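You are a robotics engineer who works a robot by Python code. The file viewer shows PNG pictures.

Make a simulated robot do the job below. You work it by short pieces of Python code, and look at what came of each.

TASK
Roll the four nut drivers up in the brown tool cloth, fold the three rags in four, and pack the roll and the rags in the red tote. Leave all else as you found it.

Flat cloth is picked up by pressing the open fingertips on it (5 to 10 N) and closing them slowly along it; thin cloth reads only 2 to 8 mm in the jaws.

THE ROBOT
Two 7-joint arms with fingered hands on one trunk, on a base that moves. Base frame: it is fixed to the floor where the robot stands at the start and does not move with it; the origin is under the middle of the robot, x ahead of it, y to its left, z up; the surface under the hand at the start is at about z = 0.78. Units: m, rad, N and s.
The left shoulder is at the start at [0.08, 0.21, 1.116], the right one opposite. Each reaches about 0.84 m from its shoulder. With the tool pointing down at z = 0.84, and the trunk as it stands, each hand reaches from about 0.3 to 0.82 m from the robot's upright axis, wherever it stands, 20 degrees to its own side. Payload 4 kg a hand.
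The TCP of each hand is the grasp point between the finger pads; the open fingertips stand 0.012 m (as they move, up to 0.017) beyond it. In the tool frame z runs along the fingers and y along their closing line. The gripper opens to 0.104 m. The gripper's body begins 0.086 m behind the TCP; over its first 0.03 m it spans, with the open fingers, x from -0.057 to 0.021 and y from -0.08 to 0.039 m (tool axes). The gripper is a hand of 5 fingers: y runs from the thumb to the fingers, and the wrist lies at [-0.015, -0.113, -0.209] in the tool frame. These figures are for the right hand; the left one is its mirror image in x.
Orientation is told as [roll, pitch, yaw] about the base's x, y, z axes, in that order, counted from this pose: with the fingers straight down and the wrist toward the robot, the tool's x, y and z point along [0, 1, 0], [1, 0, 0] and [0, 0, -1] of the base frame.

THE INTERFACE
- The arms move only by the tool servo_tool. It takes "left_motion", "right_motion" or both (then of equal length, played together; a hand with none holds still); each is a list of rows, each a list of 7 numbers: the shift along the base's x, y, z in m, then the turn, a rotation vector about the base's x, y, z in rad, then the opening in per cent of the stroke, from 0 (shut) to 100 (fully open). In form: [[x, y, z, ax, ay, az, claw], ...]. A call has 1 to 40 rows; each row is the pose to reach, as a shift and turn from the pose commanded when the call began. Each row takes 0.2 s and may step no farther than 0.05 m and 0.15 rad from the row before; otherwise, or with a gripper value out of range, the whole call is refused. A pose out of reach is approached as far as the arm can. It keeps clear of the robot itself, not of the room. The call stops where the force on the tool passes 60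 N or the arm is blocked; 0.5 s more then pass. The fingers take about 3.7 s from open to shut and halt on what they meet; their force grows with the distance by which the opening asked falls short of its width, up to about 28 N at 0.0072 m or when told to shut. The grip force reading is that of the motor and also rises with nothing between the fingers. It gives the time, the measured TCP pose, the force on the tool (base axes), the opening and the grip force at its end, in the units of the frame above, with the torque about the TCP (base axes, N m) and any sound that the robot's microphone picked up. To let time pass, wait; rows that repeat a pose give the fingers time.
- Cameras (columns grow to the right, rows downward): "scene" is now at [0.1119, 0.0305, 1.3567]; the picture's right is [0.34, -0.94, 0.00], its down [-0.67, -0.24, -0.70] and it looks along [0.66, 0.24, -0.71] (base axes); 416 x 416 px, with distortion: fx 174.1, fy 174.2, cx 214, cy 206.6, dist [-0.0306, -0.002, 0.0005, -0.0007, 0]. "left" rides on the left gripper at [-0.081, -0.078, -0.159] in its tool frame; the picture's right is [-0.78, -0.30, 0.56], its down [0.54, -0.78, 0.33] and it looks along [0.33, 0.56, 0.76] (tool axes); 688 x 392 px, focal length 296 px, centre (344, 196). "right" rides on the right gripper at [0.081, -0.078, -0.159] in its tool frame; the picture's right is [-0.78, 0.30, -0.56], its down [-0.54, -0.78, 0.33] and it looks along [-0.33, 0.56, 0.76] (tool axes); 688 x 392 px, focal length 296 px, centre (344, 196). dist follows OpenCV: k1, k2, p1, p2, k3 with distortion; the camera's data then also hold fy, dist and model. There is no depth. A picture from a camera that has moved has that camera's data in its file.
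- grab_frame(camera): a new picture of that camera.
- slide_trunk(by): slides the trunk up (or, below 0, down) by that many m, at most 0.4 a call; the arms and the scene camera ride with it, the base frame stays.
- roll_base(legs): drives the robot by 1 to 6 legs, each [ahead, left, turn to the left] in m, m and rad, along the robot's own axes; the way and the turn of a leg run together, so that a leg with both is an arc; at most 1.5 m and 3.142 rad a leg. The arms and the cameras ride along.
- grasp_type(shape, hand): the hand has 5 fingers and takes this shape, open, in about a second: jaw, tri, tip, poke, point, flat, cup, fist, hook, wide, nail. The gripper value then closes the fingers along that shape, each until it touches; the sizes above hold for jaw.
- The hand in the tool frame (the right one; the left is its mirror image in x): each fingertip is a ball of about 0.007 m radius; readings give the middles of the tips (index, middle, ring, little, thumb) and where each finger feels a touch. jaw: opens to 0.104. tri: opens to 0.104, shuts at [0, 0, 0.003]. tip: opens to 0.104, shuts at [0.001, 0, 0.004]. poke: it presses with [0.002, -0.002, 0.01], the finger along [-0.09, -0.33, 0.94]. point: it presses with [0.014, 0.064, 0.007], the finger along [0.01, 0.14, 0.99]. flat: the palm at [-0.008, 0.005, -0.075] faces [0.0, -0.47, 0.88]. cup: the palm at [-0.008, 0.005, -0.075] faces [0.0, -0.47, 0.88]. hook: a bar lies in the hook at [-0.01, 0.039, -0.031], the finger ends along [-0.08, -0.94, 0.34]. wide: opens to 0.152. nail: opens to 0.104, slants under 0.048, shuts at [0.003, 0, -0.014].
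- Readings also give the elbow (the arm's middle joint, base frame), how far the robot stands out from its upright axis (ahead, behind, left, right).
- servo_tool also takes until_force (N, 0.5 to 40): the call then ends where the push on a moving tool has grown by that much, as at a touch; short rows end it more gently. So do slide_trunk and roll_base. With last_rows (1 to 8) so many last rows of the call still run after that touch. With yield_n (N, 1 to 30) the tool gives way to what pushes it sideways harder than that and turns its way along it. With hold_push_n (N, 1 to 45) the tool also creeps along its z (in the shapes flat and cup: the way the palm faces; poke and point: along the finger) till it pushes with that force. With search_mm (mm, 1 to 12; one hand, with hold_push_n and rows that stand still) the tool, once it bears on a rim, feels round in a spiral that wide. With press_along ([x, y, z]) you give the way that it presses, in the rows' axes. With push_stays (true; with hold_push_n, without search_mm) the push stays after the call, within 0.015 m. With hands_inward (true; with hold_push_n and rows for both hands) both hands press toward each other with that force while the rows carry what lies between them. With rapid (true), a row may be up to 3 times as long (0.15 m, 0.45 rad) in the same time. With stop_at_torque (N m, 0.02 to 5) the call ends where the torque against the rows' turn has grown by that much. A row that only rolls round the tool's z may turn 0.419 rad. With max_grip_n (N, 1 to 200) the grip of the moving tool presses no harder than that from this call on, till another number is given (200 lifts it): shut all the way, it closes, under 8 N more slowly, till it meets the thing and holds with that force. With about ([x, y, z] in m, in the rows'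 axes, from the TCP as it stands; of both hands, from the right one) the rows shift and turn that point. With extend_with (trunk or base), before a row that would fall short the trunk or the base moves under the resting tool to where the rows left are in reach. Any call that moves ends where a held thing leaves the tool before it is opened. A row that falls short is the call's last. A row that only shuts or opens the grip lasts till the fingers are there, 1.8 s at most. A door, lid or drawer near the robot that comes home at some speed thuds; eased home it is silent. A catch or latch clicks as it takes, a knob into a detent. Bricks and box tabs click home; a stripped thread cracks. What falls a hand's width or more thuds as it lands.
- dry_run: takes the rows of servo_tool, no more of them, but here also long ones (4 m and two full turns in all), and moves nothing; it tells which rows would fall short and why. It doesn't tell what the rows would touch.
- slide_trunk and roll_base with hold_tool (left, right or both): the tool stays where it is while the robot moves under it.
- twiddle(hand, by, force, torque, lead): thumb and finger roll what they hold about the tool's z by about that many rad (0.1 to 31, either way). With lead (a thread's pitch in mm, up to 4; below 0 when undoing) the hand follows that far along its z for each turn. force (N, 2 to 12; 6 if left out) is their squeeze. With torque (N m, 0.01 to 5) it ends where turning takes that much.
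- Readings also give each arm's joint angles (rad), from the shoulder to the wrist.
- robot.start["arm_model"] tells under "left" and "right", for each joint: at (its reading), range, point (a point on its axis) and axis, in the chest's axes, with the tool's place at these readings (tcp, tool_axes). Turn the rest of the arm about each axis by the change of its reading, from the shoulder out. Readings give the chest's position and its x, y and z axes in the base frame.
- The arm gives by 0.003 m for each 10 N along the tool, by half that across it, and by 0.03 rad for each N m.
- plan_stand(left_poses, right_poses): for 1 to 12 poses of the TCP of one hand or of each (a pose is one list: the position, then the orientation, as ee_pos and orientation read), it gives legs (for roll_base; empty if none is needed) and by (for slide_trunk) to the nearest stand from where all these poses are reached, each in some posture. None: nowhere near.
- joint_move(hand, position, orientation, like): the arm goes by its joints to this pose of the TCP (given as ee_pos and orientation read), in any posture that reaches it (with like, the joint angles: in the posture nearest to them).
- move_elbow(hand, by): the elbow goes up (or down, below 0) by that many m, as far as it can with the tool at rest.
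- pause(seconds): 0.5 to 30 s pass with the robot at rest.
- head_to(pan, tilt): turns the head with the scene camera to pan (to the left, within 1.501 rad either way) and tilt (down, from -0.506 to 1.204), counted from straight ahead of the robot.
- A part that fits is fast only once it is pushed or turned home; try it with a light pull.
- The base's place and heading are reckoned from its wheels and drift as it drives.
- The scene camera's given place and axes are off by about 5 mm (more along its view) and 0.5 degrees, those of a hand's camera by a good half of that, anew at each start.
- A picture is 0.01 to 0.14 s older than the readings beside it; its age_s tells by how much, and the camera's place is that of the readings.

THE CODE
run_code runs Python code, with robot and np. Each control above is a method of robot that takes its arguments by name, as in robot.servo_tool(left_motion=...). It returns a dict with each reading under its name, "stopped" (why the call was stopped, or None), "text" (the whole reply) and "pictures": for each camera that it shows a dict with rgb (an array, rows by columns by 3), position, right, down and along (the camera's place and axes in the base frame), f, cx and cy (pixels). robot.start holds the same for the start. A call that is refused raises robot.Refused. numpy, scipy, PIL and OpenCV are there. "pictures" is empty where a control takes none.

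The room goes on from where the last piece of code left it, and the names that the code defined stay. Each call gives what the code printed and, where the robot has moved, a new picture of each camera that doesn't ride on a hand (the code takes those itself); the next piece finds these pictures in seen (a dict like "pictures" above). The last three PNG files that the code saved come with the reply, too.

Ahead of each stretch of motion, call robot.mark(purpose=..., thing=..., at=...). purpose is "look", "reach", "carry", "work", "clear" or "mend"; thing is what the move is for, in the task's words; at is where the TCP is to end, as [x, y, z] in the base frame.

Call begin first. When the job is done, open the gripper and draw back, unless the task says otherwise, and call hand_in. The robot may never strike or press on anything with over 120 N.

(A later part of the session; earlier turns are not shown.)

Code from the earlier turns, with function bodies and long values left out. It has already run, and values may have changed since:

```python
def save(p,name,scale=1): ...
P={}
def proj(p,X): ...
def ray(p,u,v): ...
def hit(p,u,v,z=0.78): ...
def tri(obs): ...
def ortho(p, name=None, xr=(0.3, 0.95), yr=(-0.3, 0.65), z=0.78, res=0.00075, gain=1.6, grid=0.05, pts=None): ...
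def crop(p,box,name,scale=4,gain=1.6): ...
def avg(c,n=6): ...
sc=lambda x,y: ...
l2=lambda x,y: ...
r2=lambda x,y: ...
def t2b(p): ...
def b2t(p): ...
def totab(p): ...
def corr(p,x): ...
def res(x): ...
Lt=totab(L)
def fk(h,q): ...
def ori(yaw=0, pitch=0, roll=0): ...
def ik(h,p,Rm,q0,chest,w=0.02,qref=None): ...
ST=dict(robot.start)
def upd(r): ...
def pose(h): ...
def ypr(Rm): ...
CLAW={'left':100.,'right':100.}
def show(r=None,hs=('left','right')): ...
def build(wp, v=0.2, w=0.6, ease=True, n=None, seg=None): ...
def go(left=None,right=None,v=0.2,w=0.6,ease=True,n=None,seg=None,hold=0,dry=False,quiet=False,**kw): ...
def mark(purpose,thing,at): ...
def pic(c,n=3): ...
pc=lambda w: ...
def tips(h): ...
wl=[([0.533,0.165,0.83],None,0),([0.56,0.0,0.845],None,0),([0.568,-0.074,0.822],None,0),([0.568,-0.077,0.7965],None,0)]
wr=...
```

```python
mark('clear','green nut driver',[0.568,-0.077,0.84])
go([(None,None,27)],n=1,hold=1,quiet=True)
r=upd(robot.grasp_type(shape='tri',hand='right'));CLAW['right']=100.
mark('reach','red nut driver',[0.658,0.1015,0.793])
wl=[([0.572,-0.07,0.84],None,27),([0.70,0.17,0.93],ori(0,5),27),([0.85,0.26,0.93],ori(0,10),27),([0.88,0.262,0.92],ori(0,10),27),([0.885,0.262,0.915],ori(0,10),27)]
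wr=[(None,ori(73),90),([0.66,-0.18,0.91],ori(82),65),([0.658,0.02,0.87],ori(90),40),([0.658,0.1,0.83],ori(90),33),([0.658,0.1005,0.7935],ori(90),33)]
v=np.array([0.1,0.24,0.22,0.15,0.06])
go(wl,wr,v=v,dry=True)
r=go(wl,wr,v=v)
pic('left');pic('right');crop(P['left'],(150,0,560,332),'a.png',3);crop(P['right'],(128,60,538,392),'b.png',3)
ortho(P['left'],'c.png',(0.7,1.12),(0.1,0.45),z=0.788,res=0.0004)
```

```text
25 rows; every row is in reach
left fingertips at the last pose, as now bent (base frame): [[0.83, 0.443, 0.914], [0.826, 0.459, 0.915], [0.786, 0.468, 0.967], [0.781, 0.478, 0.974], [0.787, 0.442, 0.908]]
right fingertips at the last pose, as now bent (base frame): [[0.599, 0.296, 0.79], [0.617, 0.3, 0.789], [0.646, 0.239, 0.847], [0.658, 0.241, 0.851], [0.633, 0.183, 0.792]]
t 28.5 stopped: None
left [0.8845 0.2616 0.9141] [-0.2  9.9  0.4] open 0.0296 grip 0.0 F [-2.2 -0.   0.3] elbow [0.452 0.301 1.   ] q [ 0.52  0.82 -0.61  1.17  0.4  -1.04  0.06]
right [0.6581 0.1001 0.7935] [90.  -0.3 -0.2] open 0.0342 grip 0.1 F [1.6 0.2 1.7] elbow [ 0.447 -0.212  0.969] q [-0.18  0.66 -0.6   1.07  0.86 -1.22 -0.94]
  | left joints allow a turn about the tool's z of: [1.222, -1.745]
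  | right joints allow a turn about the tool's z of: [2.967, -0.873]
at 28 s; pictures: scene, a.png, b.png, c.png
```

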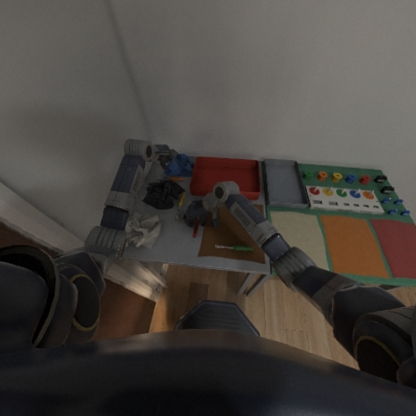

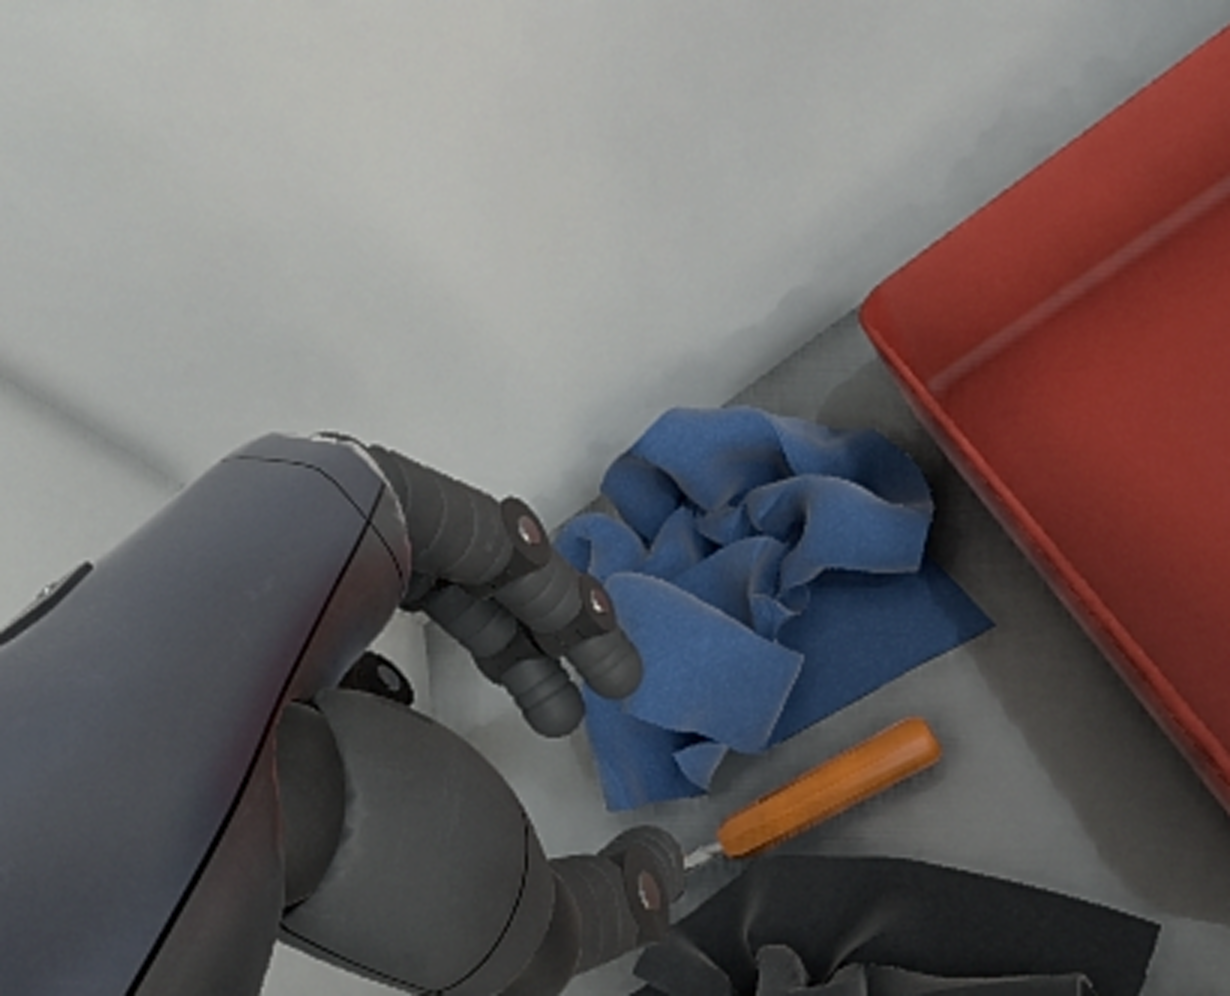

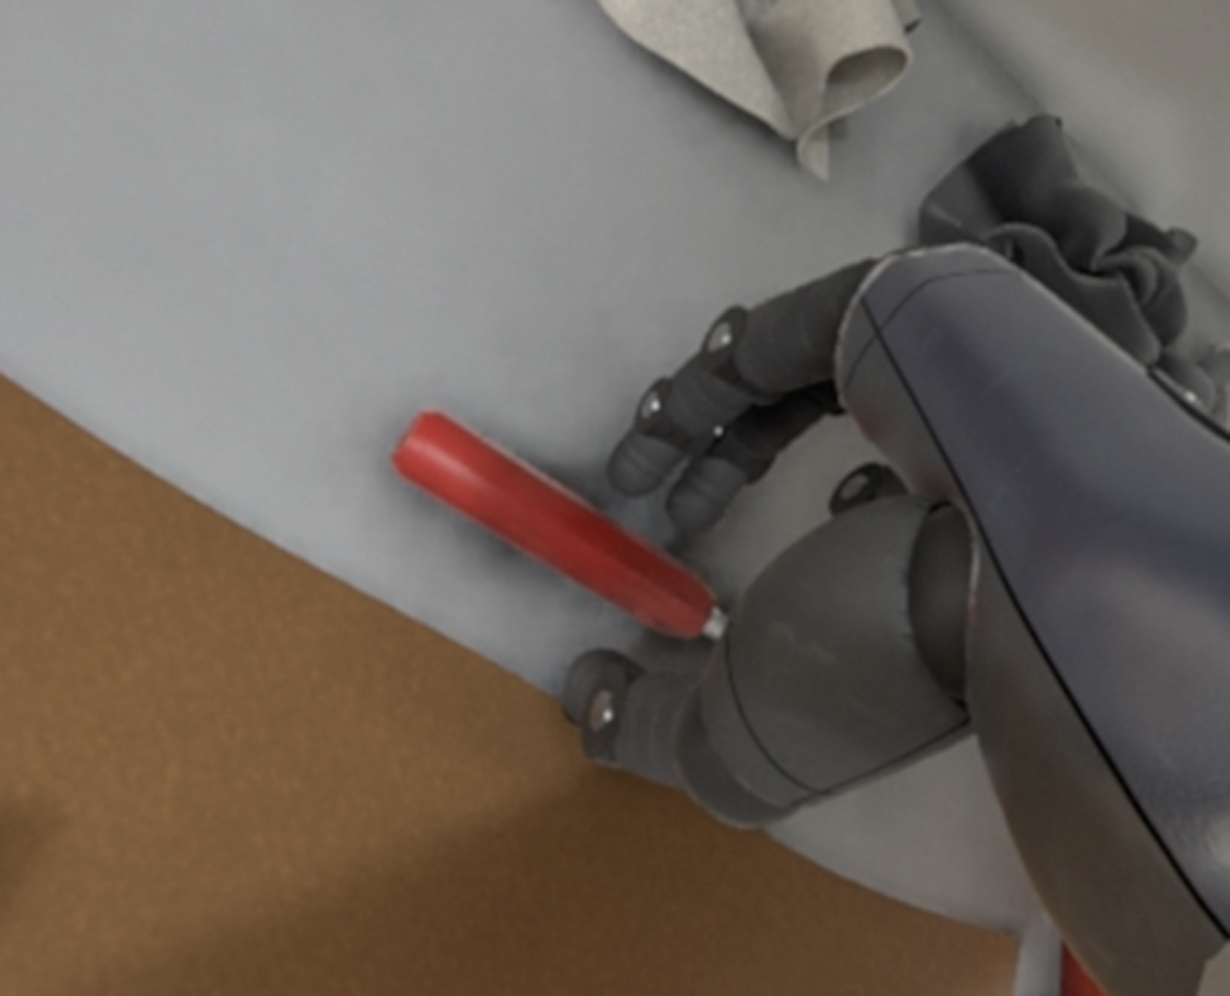

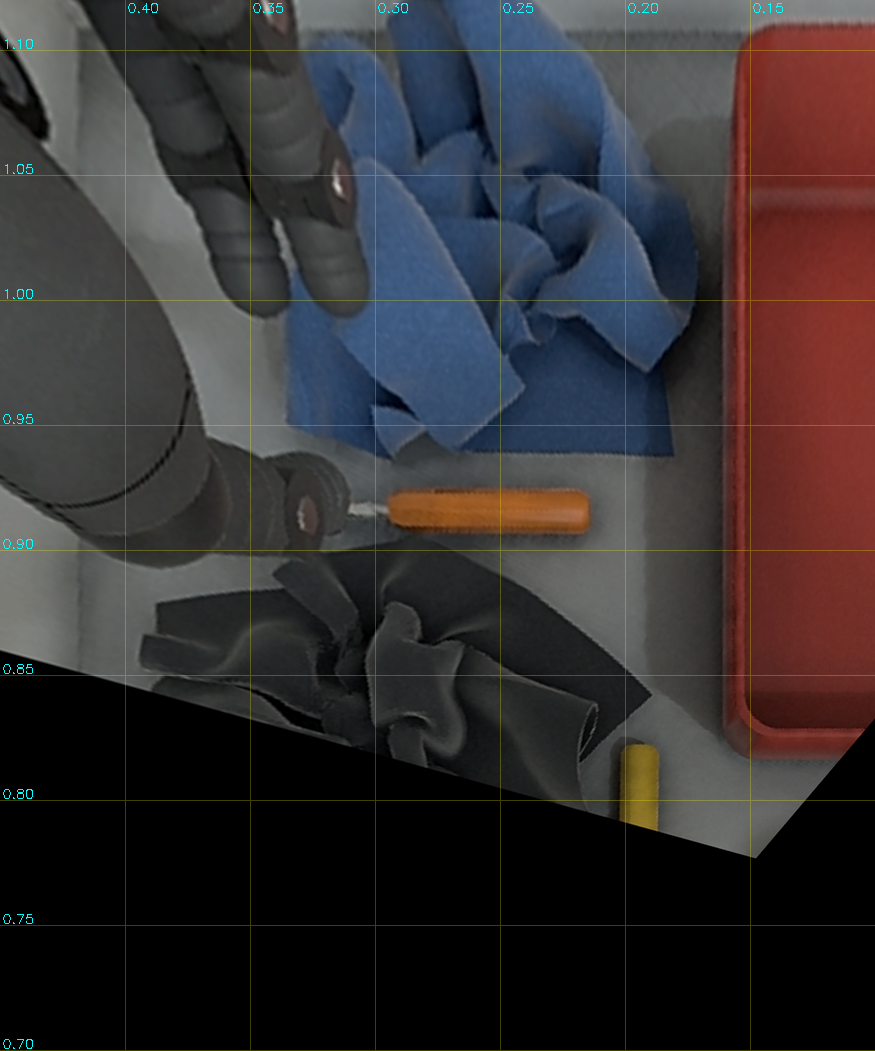

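```python
L_or=P['left']
r=go(right=[([0.658,0.1000,0.7932],ori(90),0)],n=4,ease=False,hold=3,max_grip_n=14)
assert ST['right_opening']>0.012
mark('carry','red nut driver',[0.587,-0.031,0.803])
r=go(right=[([0.656,0.09,0.825],ori(84),0),([0.615,0.0,0.845],ori(35),0),([0.589,-0.030,0.825],ori(3),0),([0.587,-0.031,0.804],ori(0),0)],v=np.array([0.1,0.2,0.2,0.06]),w=0.68)
pic('right');crop(P['right'],(128,60,538,392),'b.png',3)
pic('scene');ortho(P['scene'],'c.png',(0.45,0.85),(-0.25,0.15),z=0.79,res=0.0005)
ortho(P['right'],'a.png',(0.45,0.85),(-0.25,0.15),z=0.79,res=0.0005)
```

```text
t 30.4 stopped: None
right [0.6581 0.1001 0.7936] [90.   0.1  0. ] open 0.011 grip 13.7 F [1.  1.  1.6] elbow [ 0.447 -0.213  0.968] q [-0.18  0.65 -0.6   1.07  0.86 -1.22 -0.95]
  | left_mean force: [-2.18, -0.54, -0.16]
  | right_mean force: [0.8, 1.19, 1.81]
  | right_touch: [[0.0082, 0.006, 0.005], [-0.0085, 0.0057, 0.003], -, -, [-0.0004, -0.009, 0.0024]]
  | right joints allow a turn about the tool's z of: [2.967, -0.873]
Traceback (most recent call last):
  File "code14", line 4, in <module>
    assert ST['right_opening']>0.012
           ^^^^^^^^^^^^^^^^^^^^^^^^^
AssertionError
at 30 s; pictures: scene
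```

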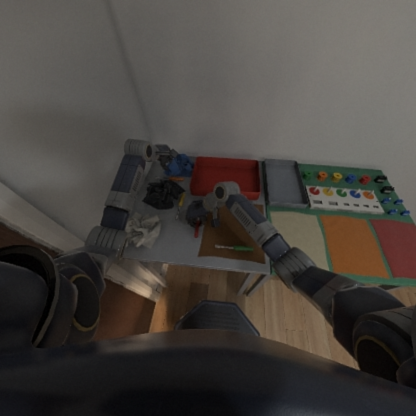

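```python
mark('carry','red nut driver',[0.587,-0.031,0.803])
r=go(right=[([0.656,0.09,0.825],ori(84),0),([0.615,0.0,0.845],ori(35),0),([0.590,-0.030,0.825],ori(3),0),([0.589,-0.031,0.804],ori(0),0)],v=np.array([0.1,0.2,0.2,0.06]),w=0.68)
pic('right');crop(P['right'],(128,60,538,392),'b.png',3)
pic('scene');ortho(P['scene'],'c.png',(0.45,0.85),(-0.25,0.15),z=0.79,res=0.0005)
ortho(P['right'],'a.png',(0.45,0.85),(-0.25,0.15),z=0.79,res=0.0005)
```

```text
t 34.2 stopped: None
right [ 0.5883 -0.0311  0.8038] [-0.   0.1  0.1] open 0.011 grip 14.6 F [0.4 2.  0.8] elbow [ 0.268 -0.246  0.916] q [-0.13  0.02 -0.64  1.82 -0.44 -1.36  0.76]
  | right_touch: [[0.0087, 0.0061, 0.0042], [-0.0092, 0.006, 0.0041], -, -, [-0.0001, -0.0091, 0.0033]]
  | right joints allow a turn about the tool's z of: [1.047, -4.189]
at 34 s; pictures: scene, b.png, c.png, a.png
```

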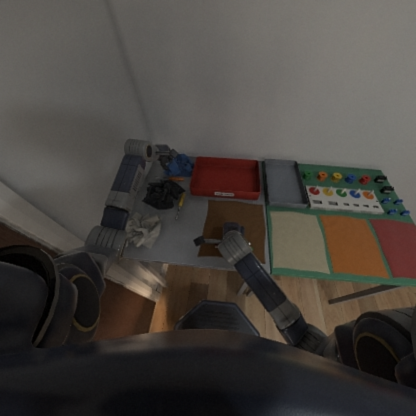

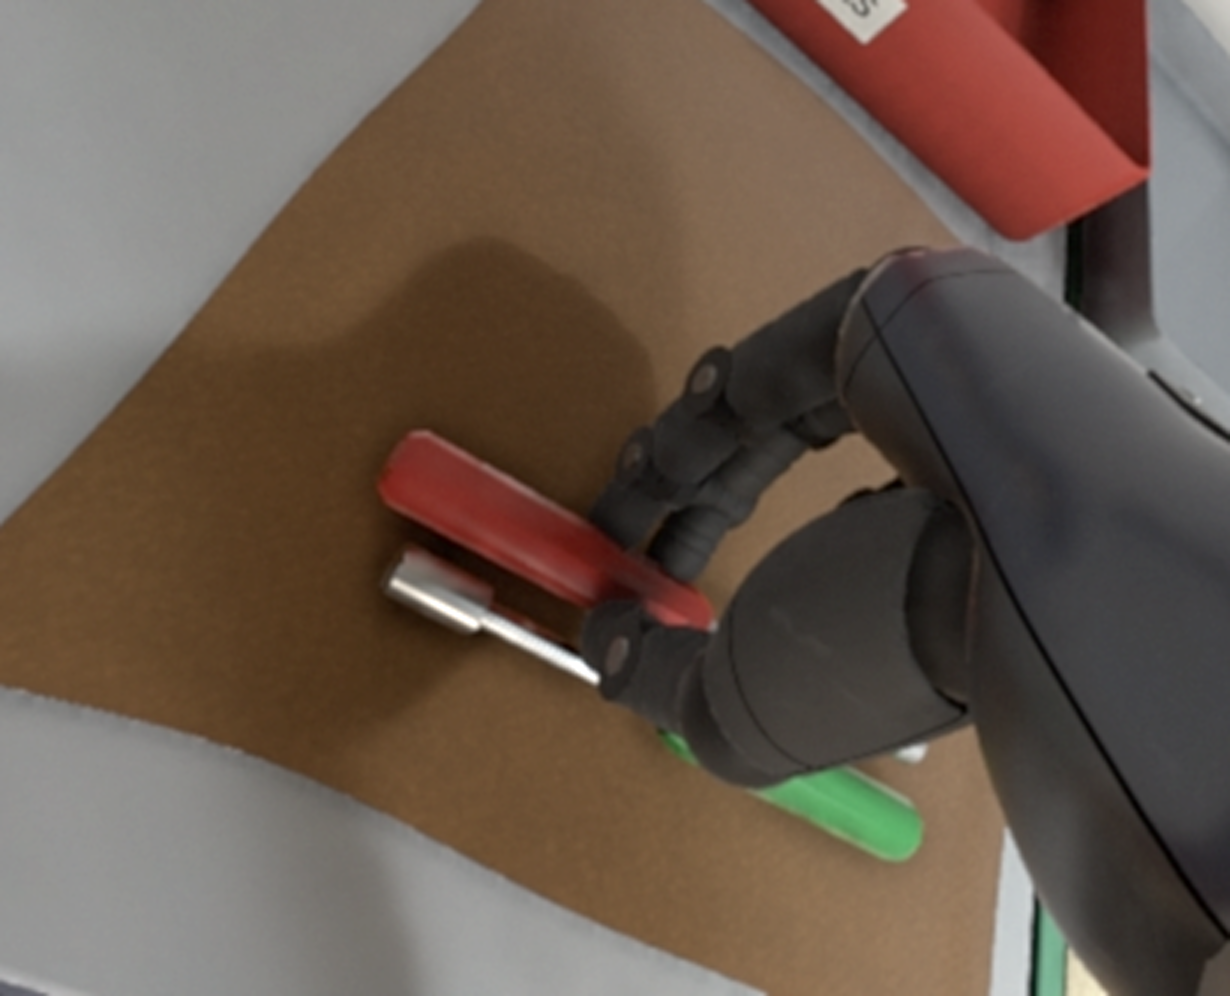

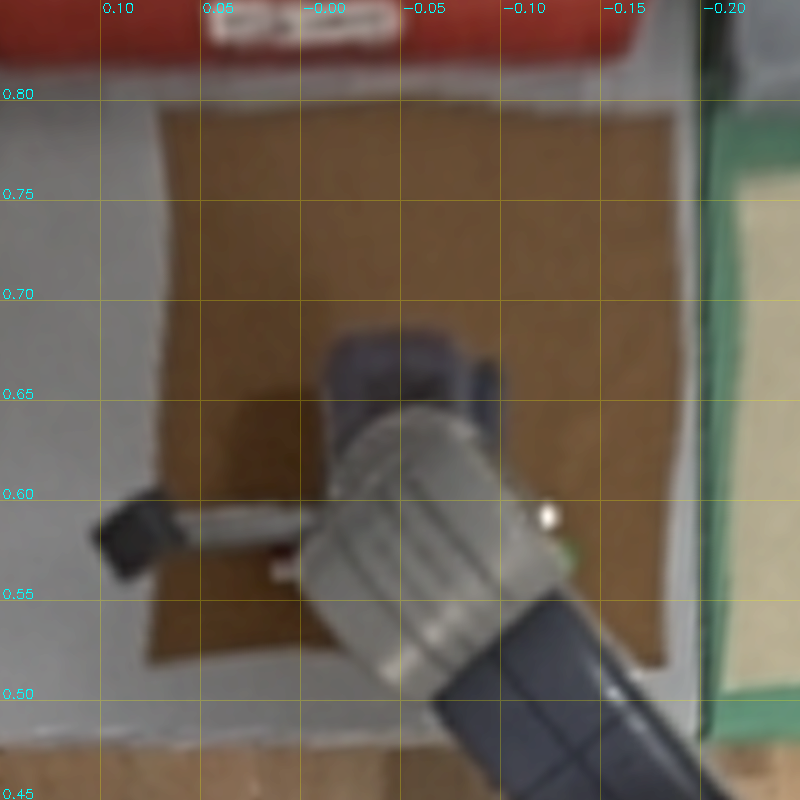

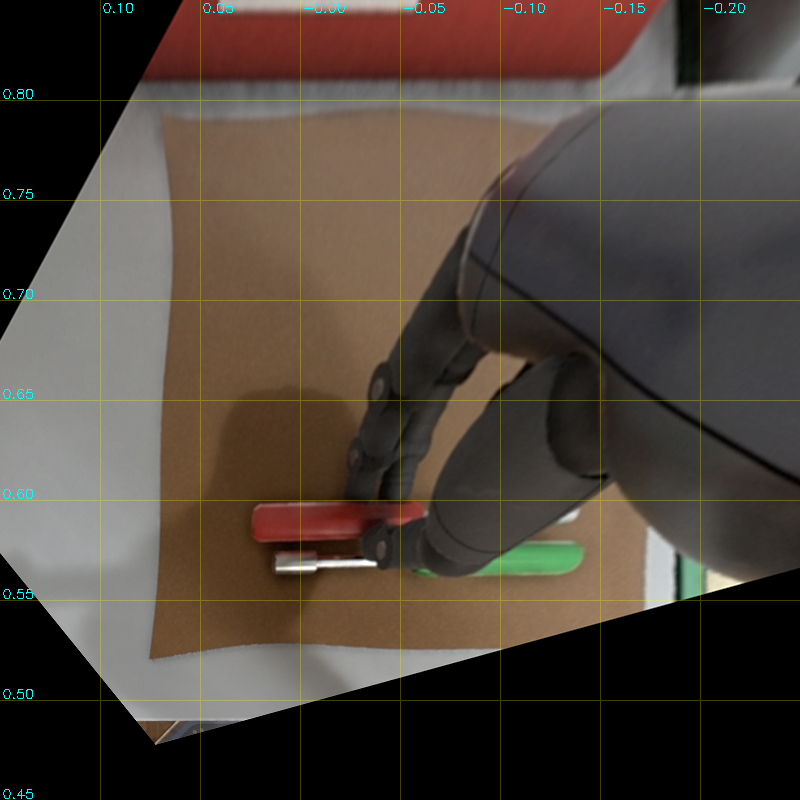

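```python
cp=lambda p,box,s:(lambda x,y:(p,box[0]+(x+.5)/s-.5,box[1]+(y+.5)/s-.5))
A=cp(L_or,(150,0),3);B=cp(Lt,(200,0),4)
print(tri([A(802,653),B(340,157)]),tri([A(757,752),B(308,245)]),tri([A(993,626),B(457,93)]),tri([A(1160,925),B(535,180)]))
mark('clear','red nut driver',[0.60,-0.26,0.88])
go(right=[([0.588,-0.031,0.802],None,24)],n=1,hold=1,quiet=True)
r=go(right=[([0.59,-0.035,0.84],None,24),([0.60,-0.2,0.88],ori(10),24),([0.60,-0.27,0.88],ori(10),24)],v=np.array([0.1,0.22,0.18]))
pic('right');ortho(P['right'],'a.png',(0.45,0.85),(-0.25,0.15),z=0.79,res=0.0005)
pic('scene');ortho(P['scene'],'c.png',(0.45,0.85),(-0.25,0.15),z=0.79,res=0.0005)
```

```text
(array([0.9585, 0.2369, 0.7993]), [array([ 0.8, -0.2]), array([-0.4,  0.2])]) (array([0.939 , 0.2717, 0.7926]), [array([-2.8,  0.5]), array([ 1.5, -0.7])]) (array([0.9392, 0.1807, 0.7853]), [array([ 0.7, -0.3]), array([-0.3,  0.2])]) (array([0.8428, 0.1897, 0.7855]), [array([-0.3,  0. ]), array([ 0.1, -0.1])])
t 37.5 stopped: None
right [ 0.5998 -0.27    0.8804] [10.  -0.1  0. ] open 0.0258 grip 0.2 F [1.5 1.8 0.4] elbow [ 0.256 -0.226  0.916] q [ 0.39 -0.01 -0.06  2.13  0.29 -1.54 -0.42]
  | right joints allow a turn about the tool's z of: [1.396, -3.665]
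at 38 s; pictures: scene, a.png, c.png
```

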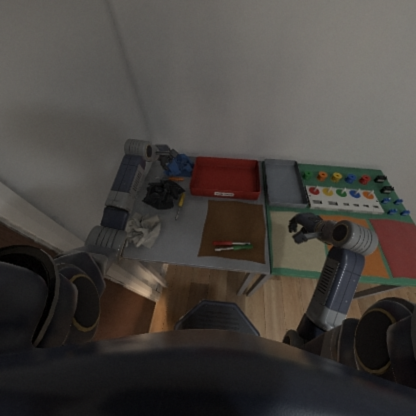

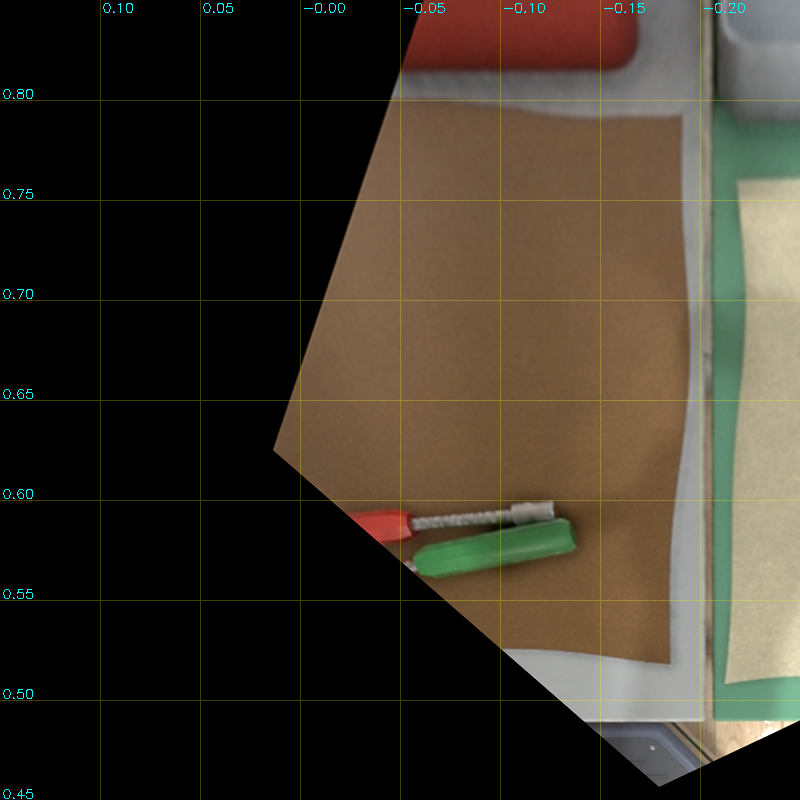

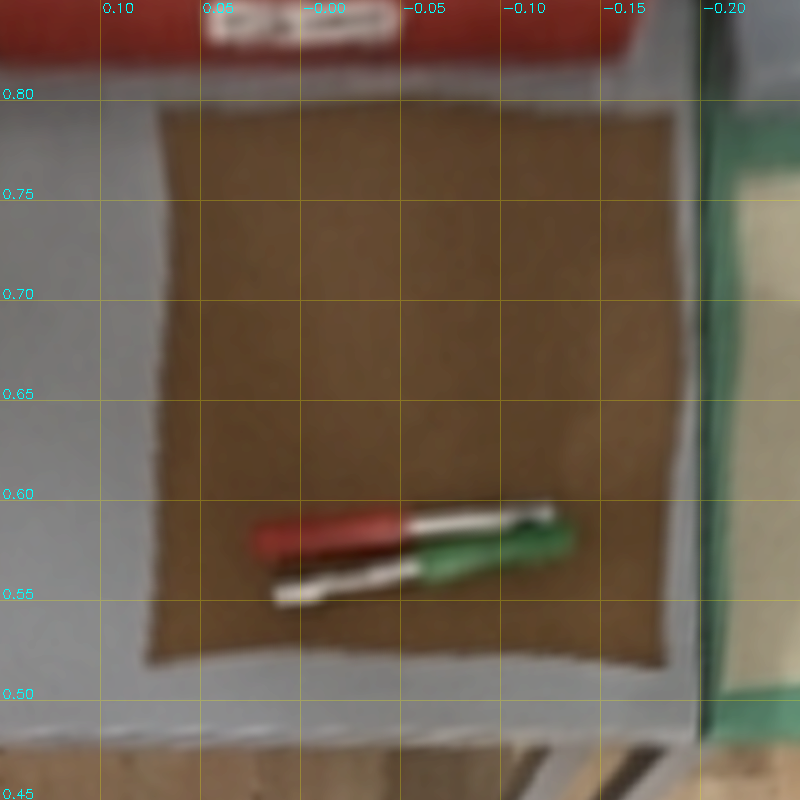

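```python
mark('reach','orange nut driver',[0.9155,0.255,0.793])
wl=[([0.910,0.256,0.84],ori(0,2),24),([0.9145,0.255,0.812],ori(0,1),24),([0.915,0.255,0.7938],ori(0,1),24)]
go(wl,v=np.array([0.12,0.06,0.035]),dry=True)
r=go(wl,v=np.array([0.12,0.06,0.035]))
pic('left');crop(P['left'],(150,60,560,392),'a.png',3);print(tips('left'))
```

```text
10 rows; every row is in reach
left fingertips at the last pose, as now bent (base frame): [[0.86, 0.443, 0.79], [0.857, 0.46, 0.791], [0.824, 0.47, 0.848], [0.821, 0.481, 0.855], [0.816, 0.443, 0.79]]
t 39.9 stopped: None
left [0.9152 0.2547 0.7945] [-0.   1.2 -0.2] open 0.0249 grip 0.0 F [-2.2  0.5  2.7] elbow [0.495 0.27  1.028] q [ 0.32  0.95 -0.57  0.55  0.49 -0.76 -0.04]
  | left joints allow a turn about the tool's z of: [0.524, -0.873]
[[0.9353 0.2459 0.7903]
 [0.9351 0.2643 0.79  ]
 [0.9071 0.2802 0.8493]
 [0.9058 0.2902 0.8548]
 [0.894  0.2548 0.7909]]
at 40 s; pictures: scene, a.png
```

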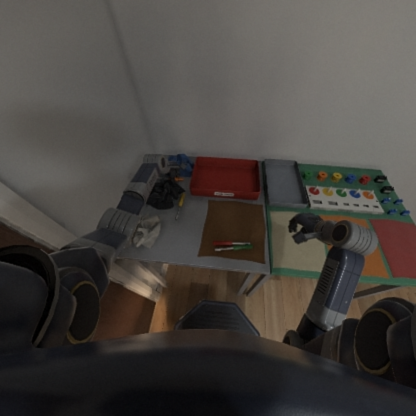

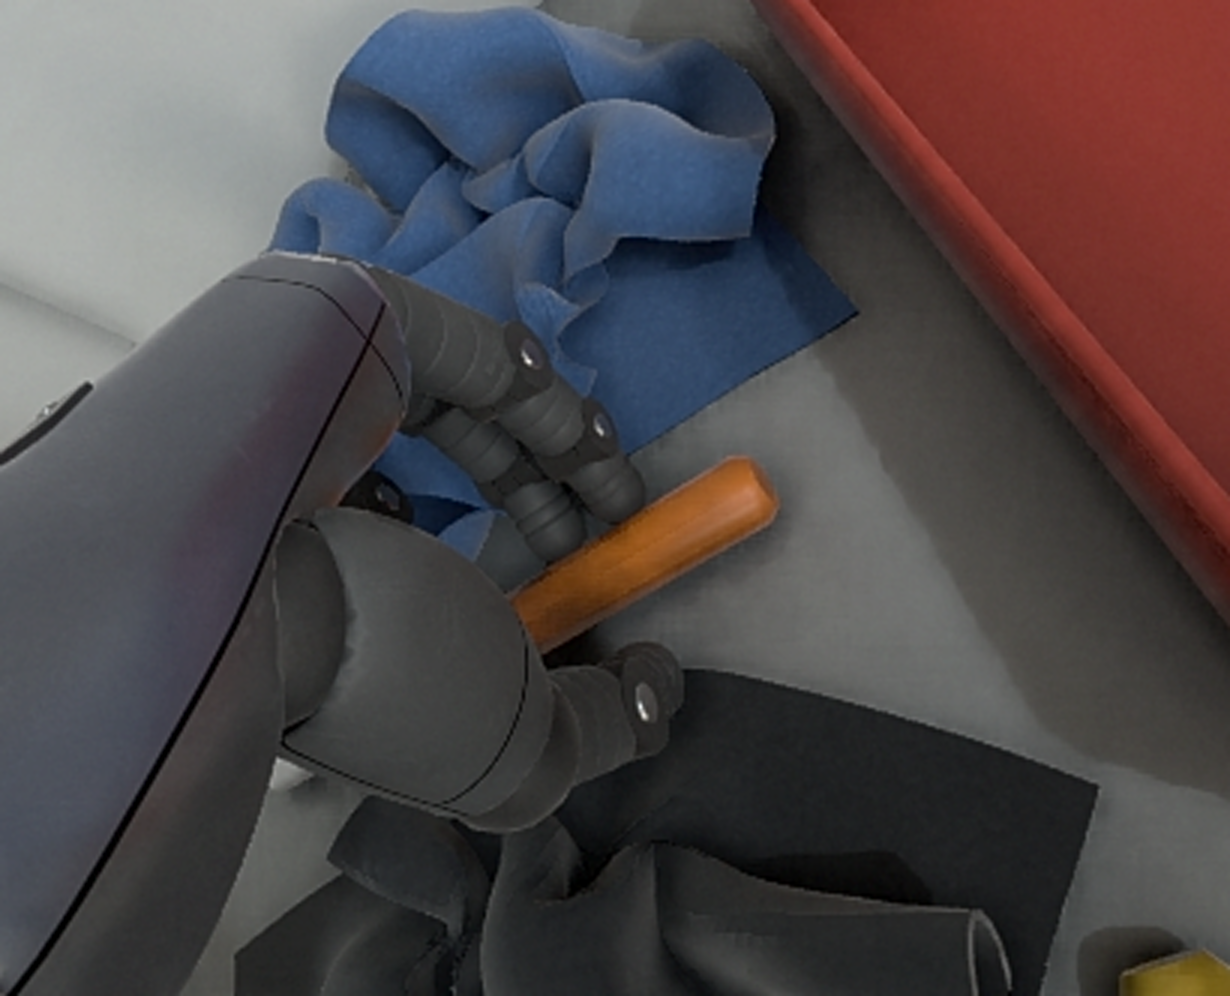

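```python
r=go([([0.916,0.255,0.7932],ori(0,1),0)],n=3,ease=False,hold=3,max_grip_n=16)
assert ST['left_opening']>0.009
mark('carry','orange nut driver',[0.612,-0.097,0.804])
r=go([([0.915,0.25,0.835],None,0),([0.88,0.19,0.885],ori(),0),([0.72,0.0,0.88],None,0),([0.618,-0.093,0.835],None,0),([0.611,-0.097,0.804],None,0)],v=np.array([0.1,0.16,0.22,0.18,0.06]))
pic('left');crop(P['left'],(150,60,560,392),'a.png',3)
ortho(P['left'],'b.png',(0.45,0.85),(-0.25,0.15),z=0.79,res=0.0005)
pic('right');ortho(P['right'],'c.png',(0.45,0.85),(-0.25,0.15),z=0.79,res=0.0005)
```

```text
t 41.6 stopped: None
left [0.9155 0.2545 0.7939] [-0.   1.2 -0.2] open 0.0099 grip 15.8 F [-2.1  0.2  3.1] elbow [0.496 0.27  1.028] q [ 0.31  0.95 -0.57  0.54  0.49 -0.76 -0.04]
  | left_mean force: [-1.94, -0.27, 3.54]
  | left_touch: [[-0.008, 0.0075, 0.0039], [0.0092, 0.0071, 0.0041], -, -, [-0.0005, -0.0084, 0.0022]]
  | right_mean force: [0.78, 2.05, 0.99]
  | left joints allow a turn about the tool's z of: [0.524, -0.873]
t 46.6 stopped: None
left [ 0.6116 -0.0962  0.8028] [ 0.3 -0.4 -0. ] open 0.0099 grip 16.1 F [-0.5 -0.7  0.2] elbow [0.387 0.188 0.936] q [-0.15  0.41 -0.98  1.54 -0.24 -1.49  1.12]
  | left_touch: [[-0.0075, 0.0071, 0.0047], [0.0088, 0.0068, 0.0041], -, -, [-0.0003, -0.0081, 0.0034]]
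  | left joints allow a turn about the tool's z of: [3.84, -2.269]
at 47 s; pictures: scene, a.png, b.png, c.png
```

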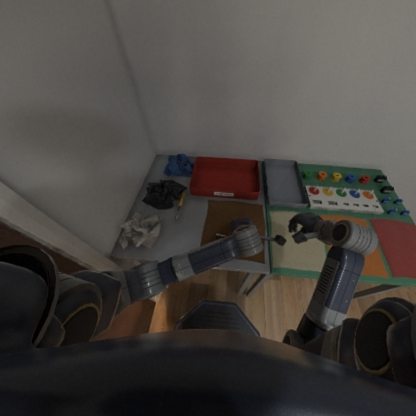

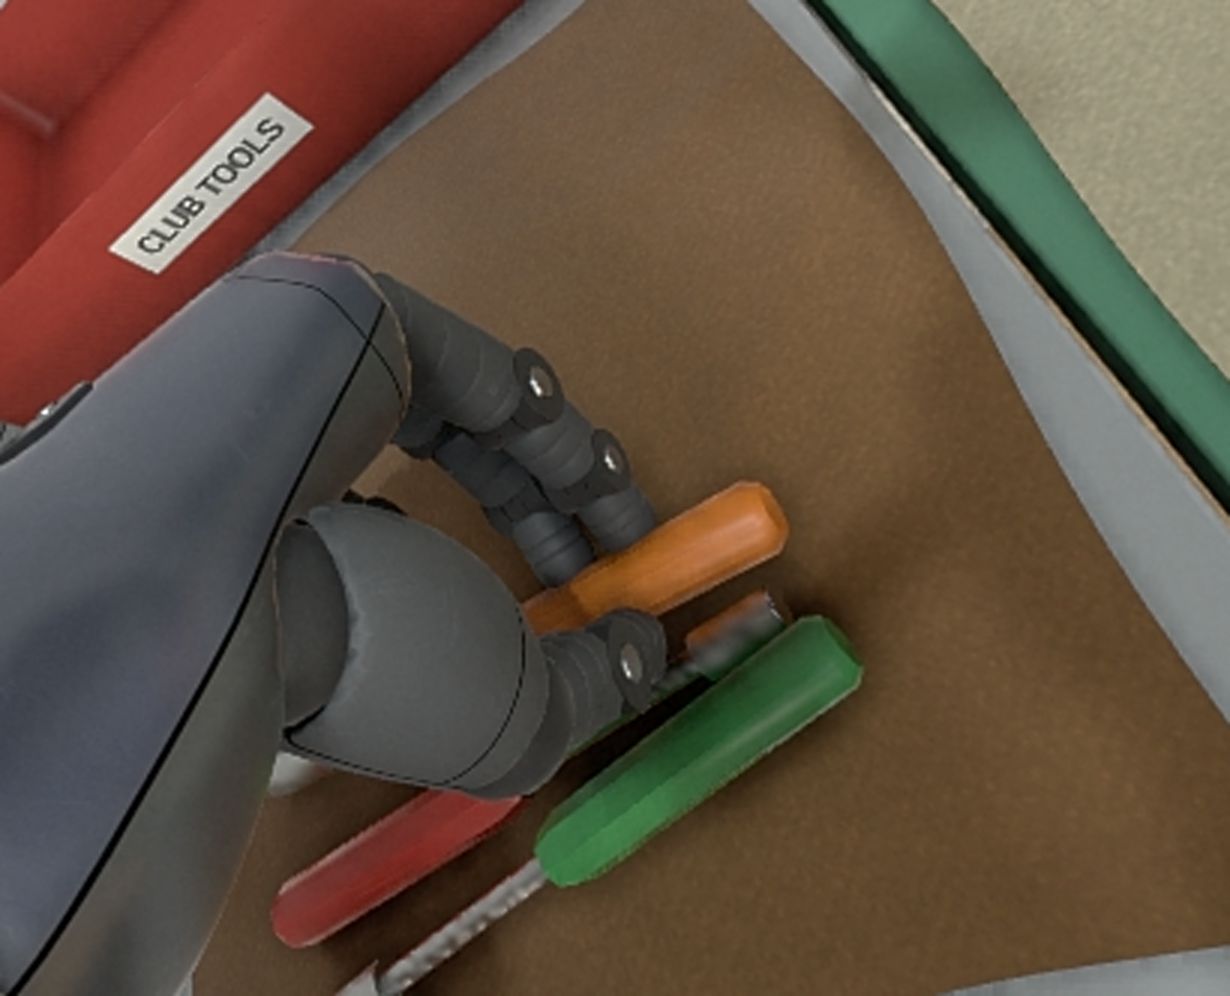

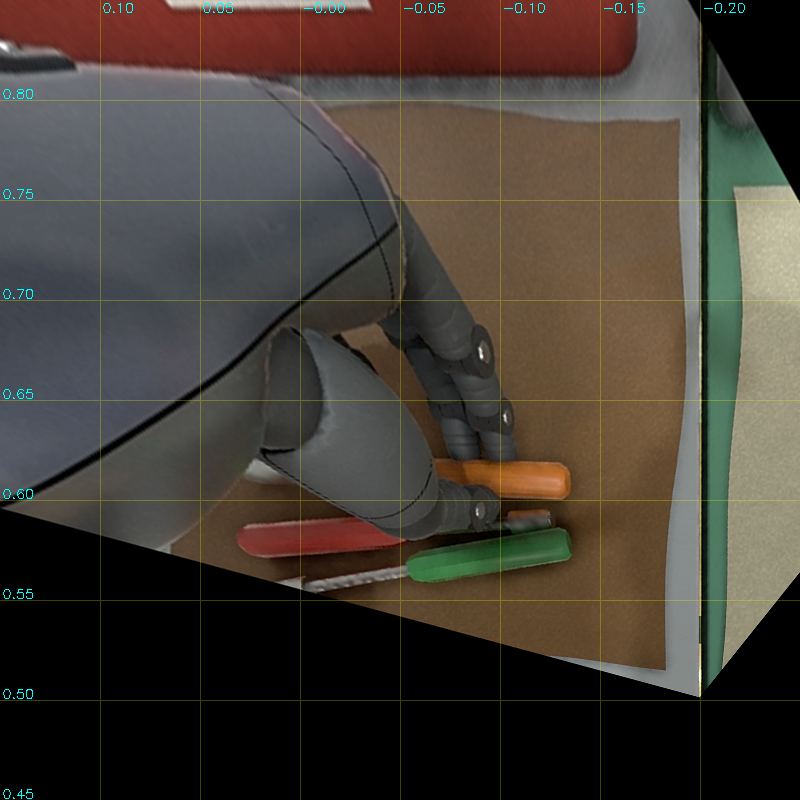

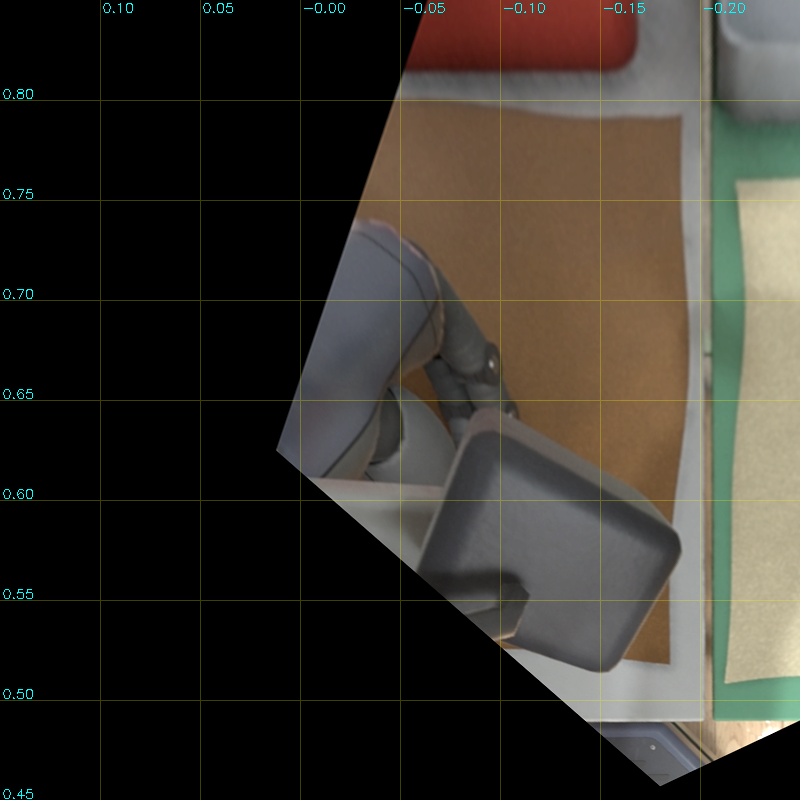

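```python
mark('clear','orange nut driver',[0.615,-0.09,0.84])
go([([0.6115,-0.0965,0.802],None,23)],n=1,hold=1,quiet=True)
mark('reach','yellow nut driver',[0.768,0.196,0.793])
wl=[([0.616,-0.093,0.84],ori(-3),23),([0.73,0.0,0.875],ori(-45),26),([0.768,0.12,0.87],ori(-84),28)]
go(wl,v=np.array([0.1,0.22,0.2]),w=0.68,dry=True)
r=go(wl,v=np.array([0.1,0.22,0.2]),w=0.68)
pic('left');ortho(P['left'],'b.png',(0.5,0.95),(-0.2,0.35),z=0.788,res=0.0005)
pic('scene');ortho(P['scene'],'c.png',(0.45,0.85),(-0.25,0.15),z=0.79,res=0.0005)
```

```text
15 rows; every row is in reach
left fingertips at the last pose, as now bent (base frame): [[0.721, 0.263, 0.866], [0.738, 0.269, 0.866], [0.745, 0.297, 0.926], [0.755, 0.304, 0.932], [0.717, 0.303, 0.867]]
t 52.5 stopped: None
left [0.7674 0.1203 0.869 ] [-84.4   0.2   0. ] open 0.0287 grip 0.2 F [-1.2 -1.5  0.6] elbow [0.479 0.3   1.026] q [ 0.44  0.93 -0.79  0.96  1.23 -1.5  -1.27]
  | left joints allow a turn about the tool's z of: [0.873, -3.84]
at 52 s; pictures: scene, b.png, c.png
```

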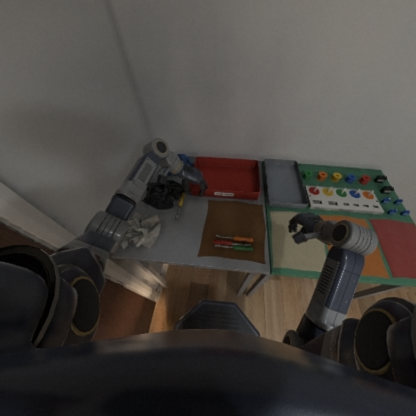

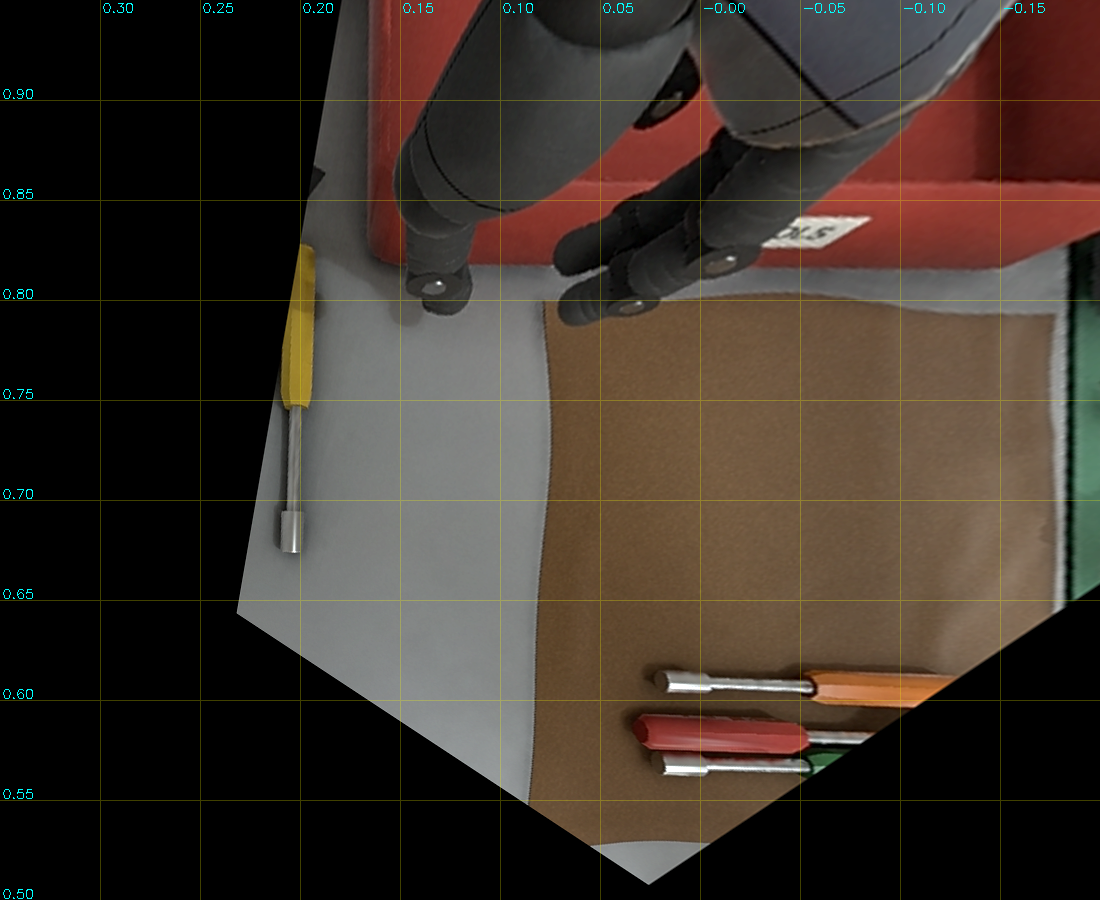

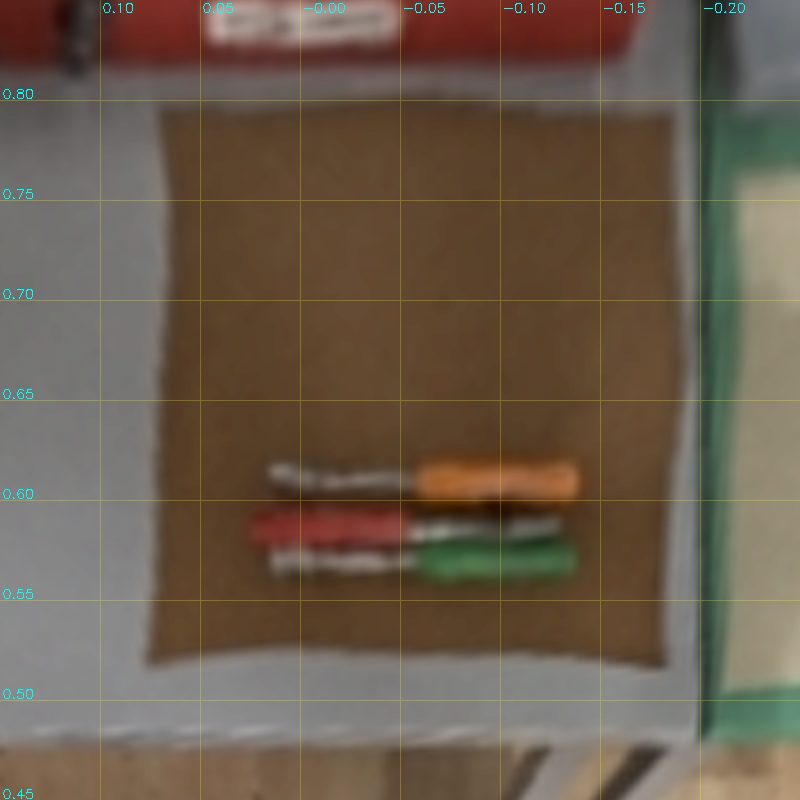

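```python
wl=[([0.768,0.19,0.83],ori(-91),29),([0.768,0.199,0.81],ori(-91),29),([0.768,0.199,0.7938],ori(-91),29)]
go(wl,v=np.array([0.12,0.07,0.04]),dry=True)
r=go(wl,v=np.array([0.12,0.07,0.04]))
pic('left');crop(P['left'],(150,60,560,392),'a.png',3);print(tips('left'))
```

```text
8 rows; every row is in reach
left fingertips at the last pose, as now bent (base frame): [[0.703, 0.338, 0.791], [0.72, 0.341, 0.791], [0.73, 0.373, 0.851], [0.74, 0.377, 0.857], [0.702, 0.383, 0.792]]
t 54.4 stopped: None
left [0.7686 0.1993 0.794 ] [-90.8   0.1   0.1] open 0.029 grip 0.0 F [-0.4 -0.9  0. ] elbow [0.484 0.306 1.032] q [ 0.46  0.96 -0.76  0.59  1.26 -1.5  -1.72]
  | left joints allow a turn about the tool's z of: [0.349, -3.84]
[[0.7592 0.1781 0.7902]
 [0.7777 0.1767 0.7902]
 [0.7934 0.206  0.8502]
 [0.8041 0.2072 0.8565]
 [0.7685 0.2223 0.791 ]]
at 54 s; pictures: scene, a.png
```

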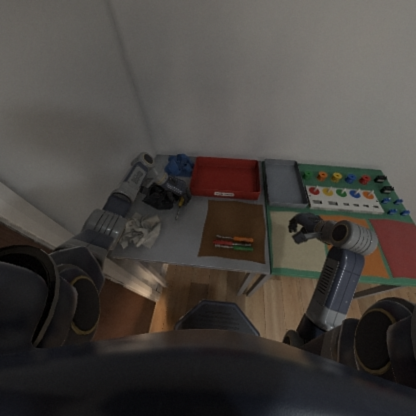

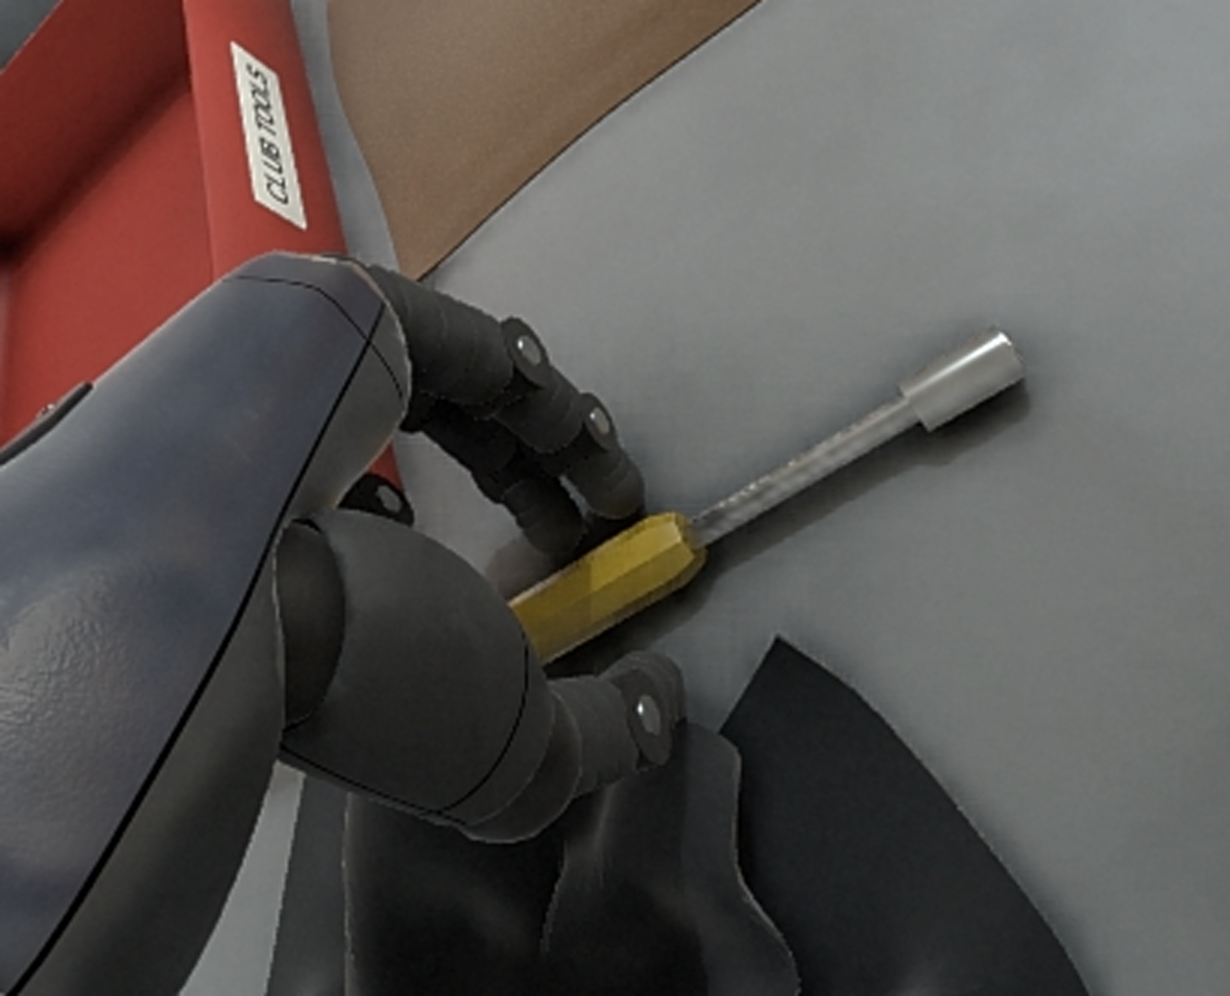

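```python
r=go([([0.769,0.1995,0.7932],ori(-91),0)],n=3,ease=False,hold=3,max_grip_n=14)
assert ST['left_opening']>0.008
mark('carry','yellow nut driver',[0.629,-0.031,0.802])
r=go([([0.765,0.19,0.83],ori(-89),0),([0.72,0.07,0.865],ori(-50),0),([0.635,-0.026,0.83],ori(-4),0),([0.629,-0.031,0.8025],ori(0),0)],v=np.array([0.1,0.2,0.2,0.06]),w=0.68)
pic('left');crop(P['left'],(150,60,560,392),'a.png',3)
ortho(P['left'],'b.png',(0.45,0.85),(-0.25,0.15),z=0.79,res=0.0005)
```

```text
t 56.1 stopped: None
left [0.7687 0.1996 0.7933] [-90.8   0.1   0.1] open 0.0096 grip 13.8 F [-0.2 -1.   1. ] elbow [0.484 0.306 1.032] q [ 0.46  0.96 -0.76  0.59  1.26 -1.49 -1.73]
  | left_mean force: [-0.05, -1.22, 0.76]
  | left_touch: [[-0.0088, 0.006, 0.0042], [0.0089, 0.0044, 0.0044], -, -, [0.0, -0.0088, 0.0025]]
  | right_mean force: [0.17, 1.79, 1.27]
  | left joints allow a turn about the tool's z of: [0.349, -3.84]
t 60.3 stopped: None
left [ 0.6286 -0.0321  0.8026] [-0.4 -0.2  0.1] open 0.0096 grip 13.9 F [-0.5  0.7  0.7] elbow [0.342 0.213 0.923] q [ 0.13  0.26 -1.01  1.67 -0.27 -1.4   0.89]
  | left_touch: [[-0.0076, 0.0069, 0.0036], [0.0087, 0.0051, 0.004], -, -, [-0.0007, -0.0092, 0.003]]
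  | left joints allow a turn about the tool's z of: [3.84, -1.047]
at 60 s; pictures: scene, a.png, b.png
```

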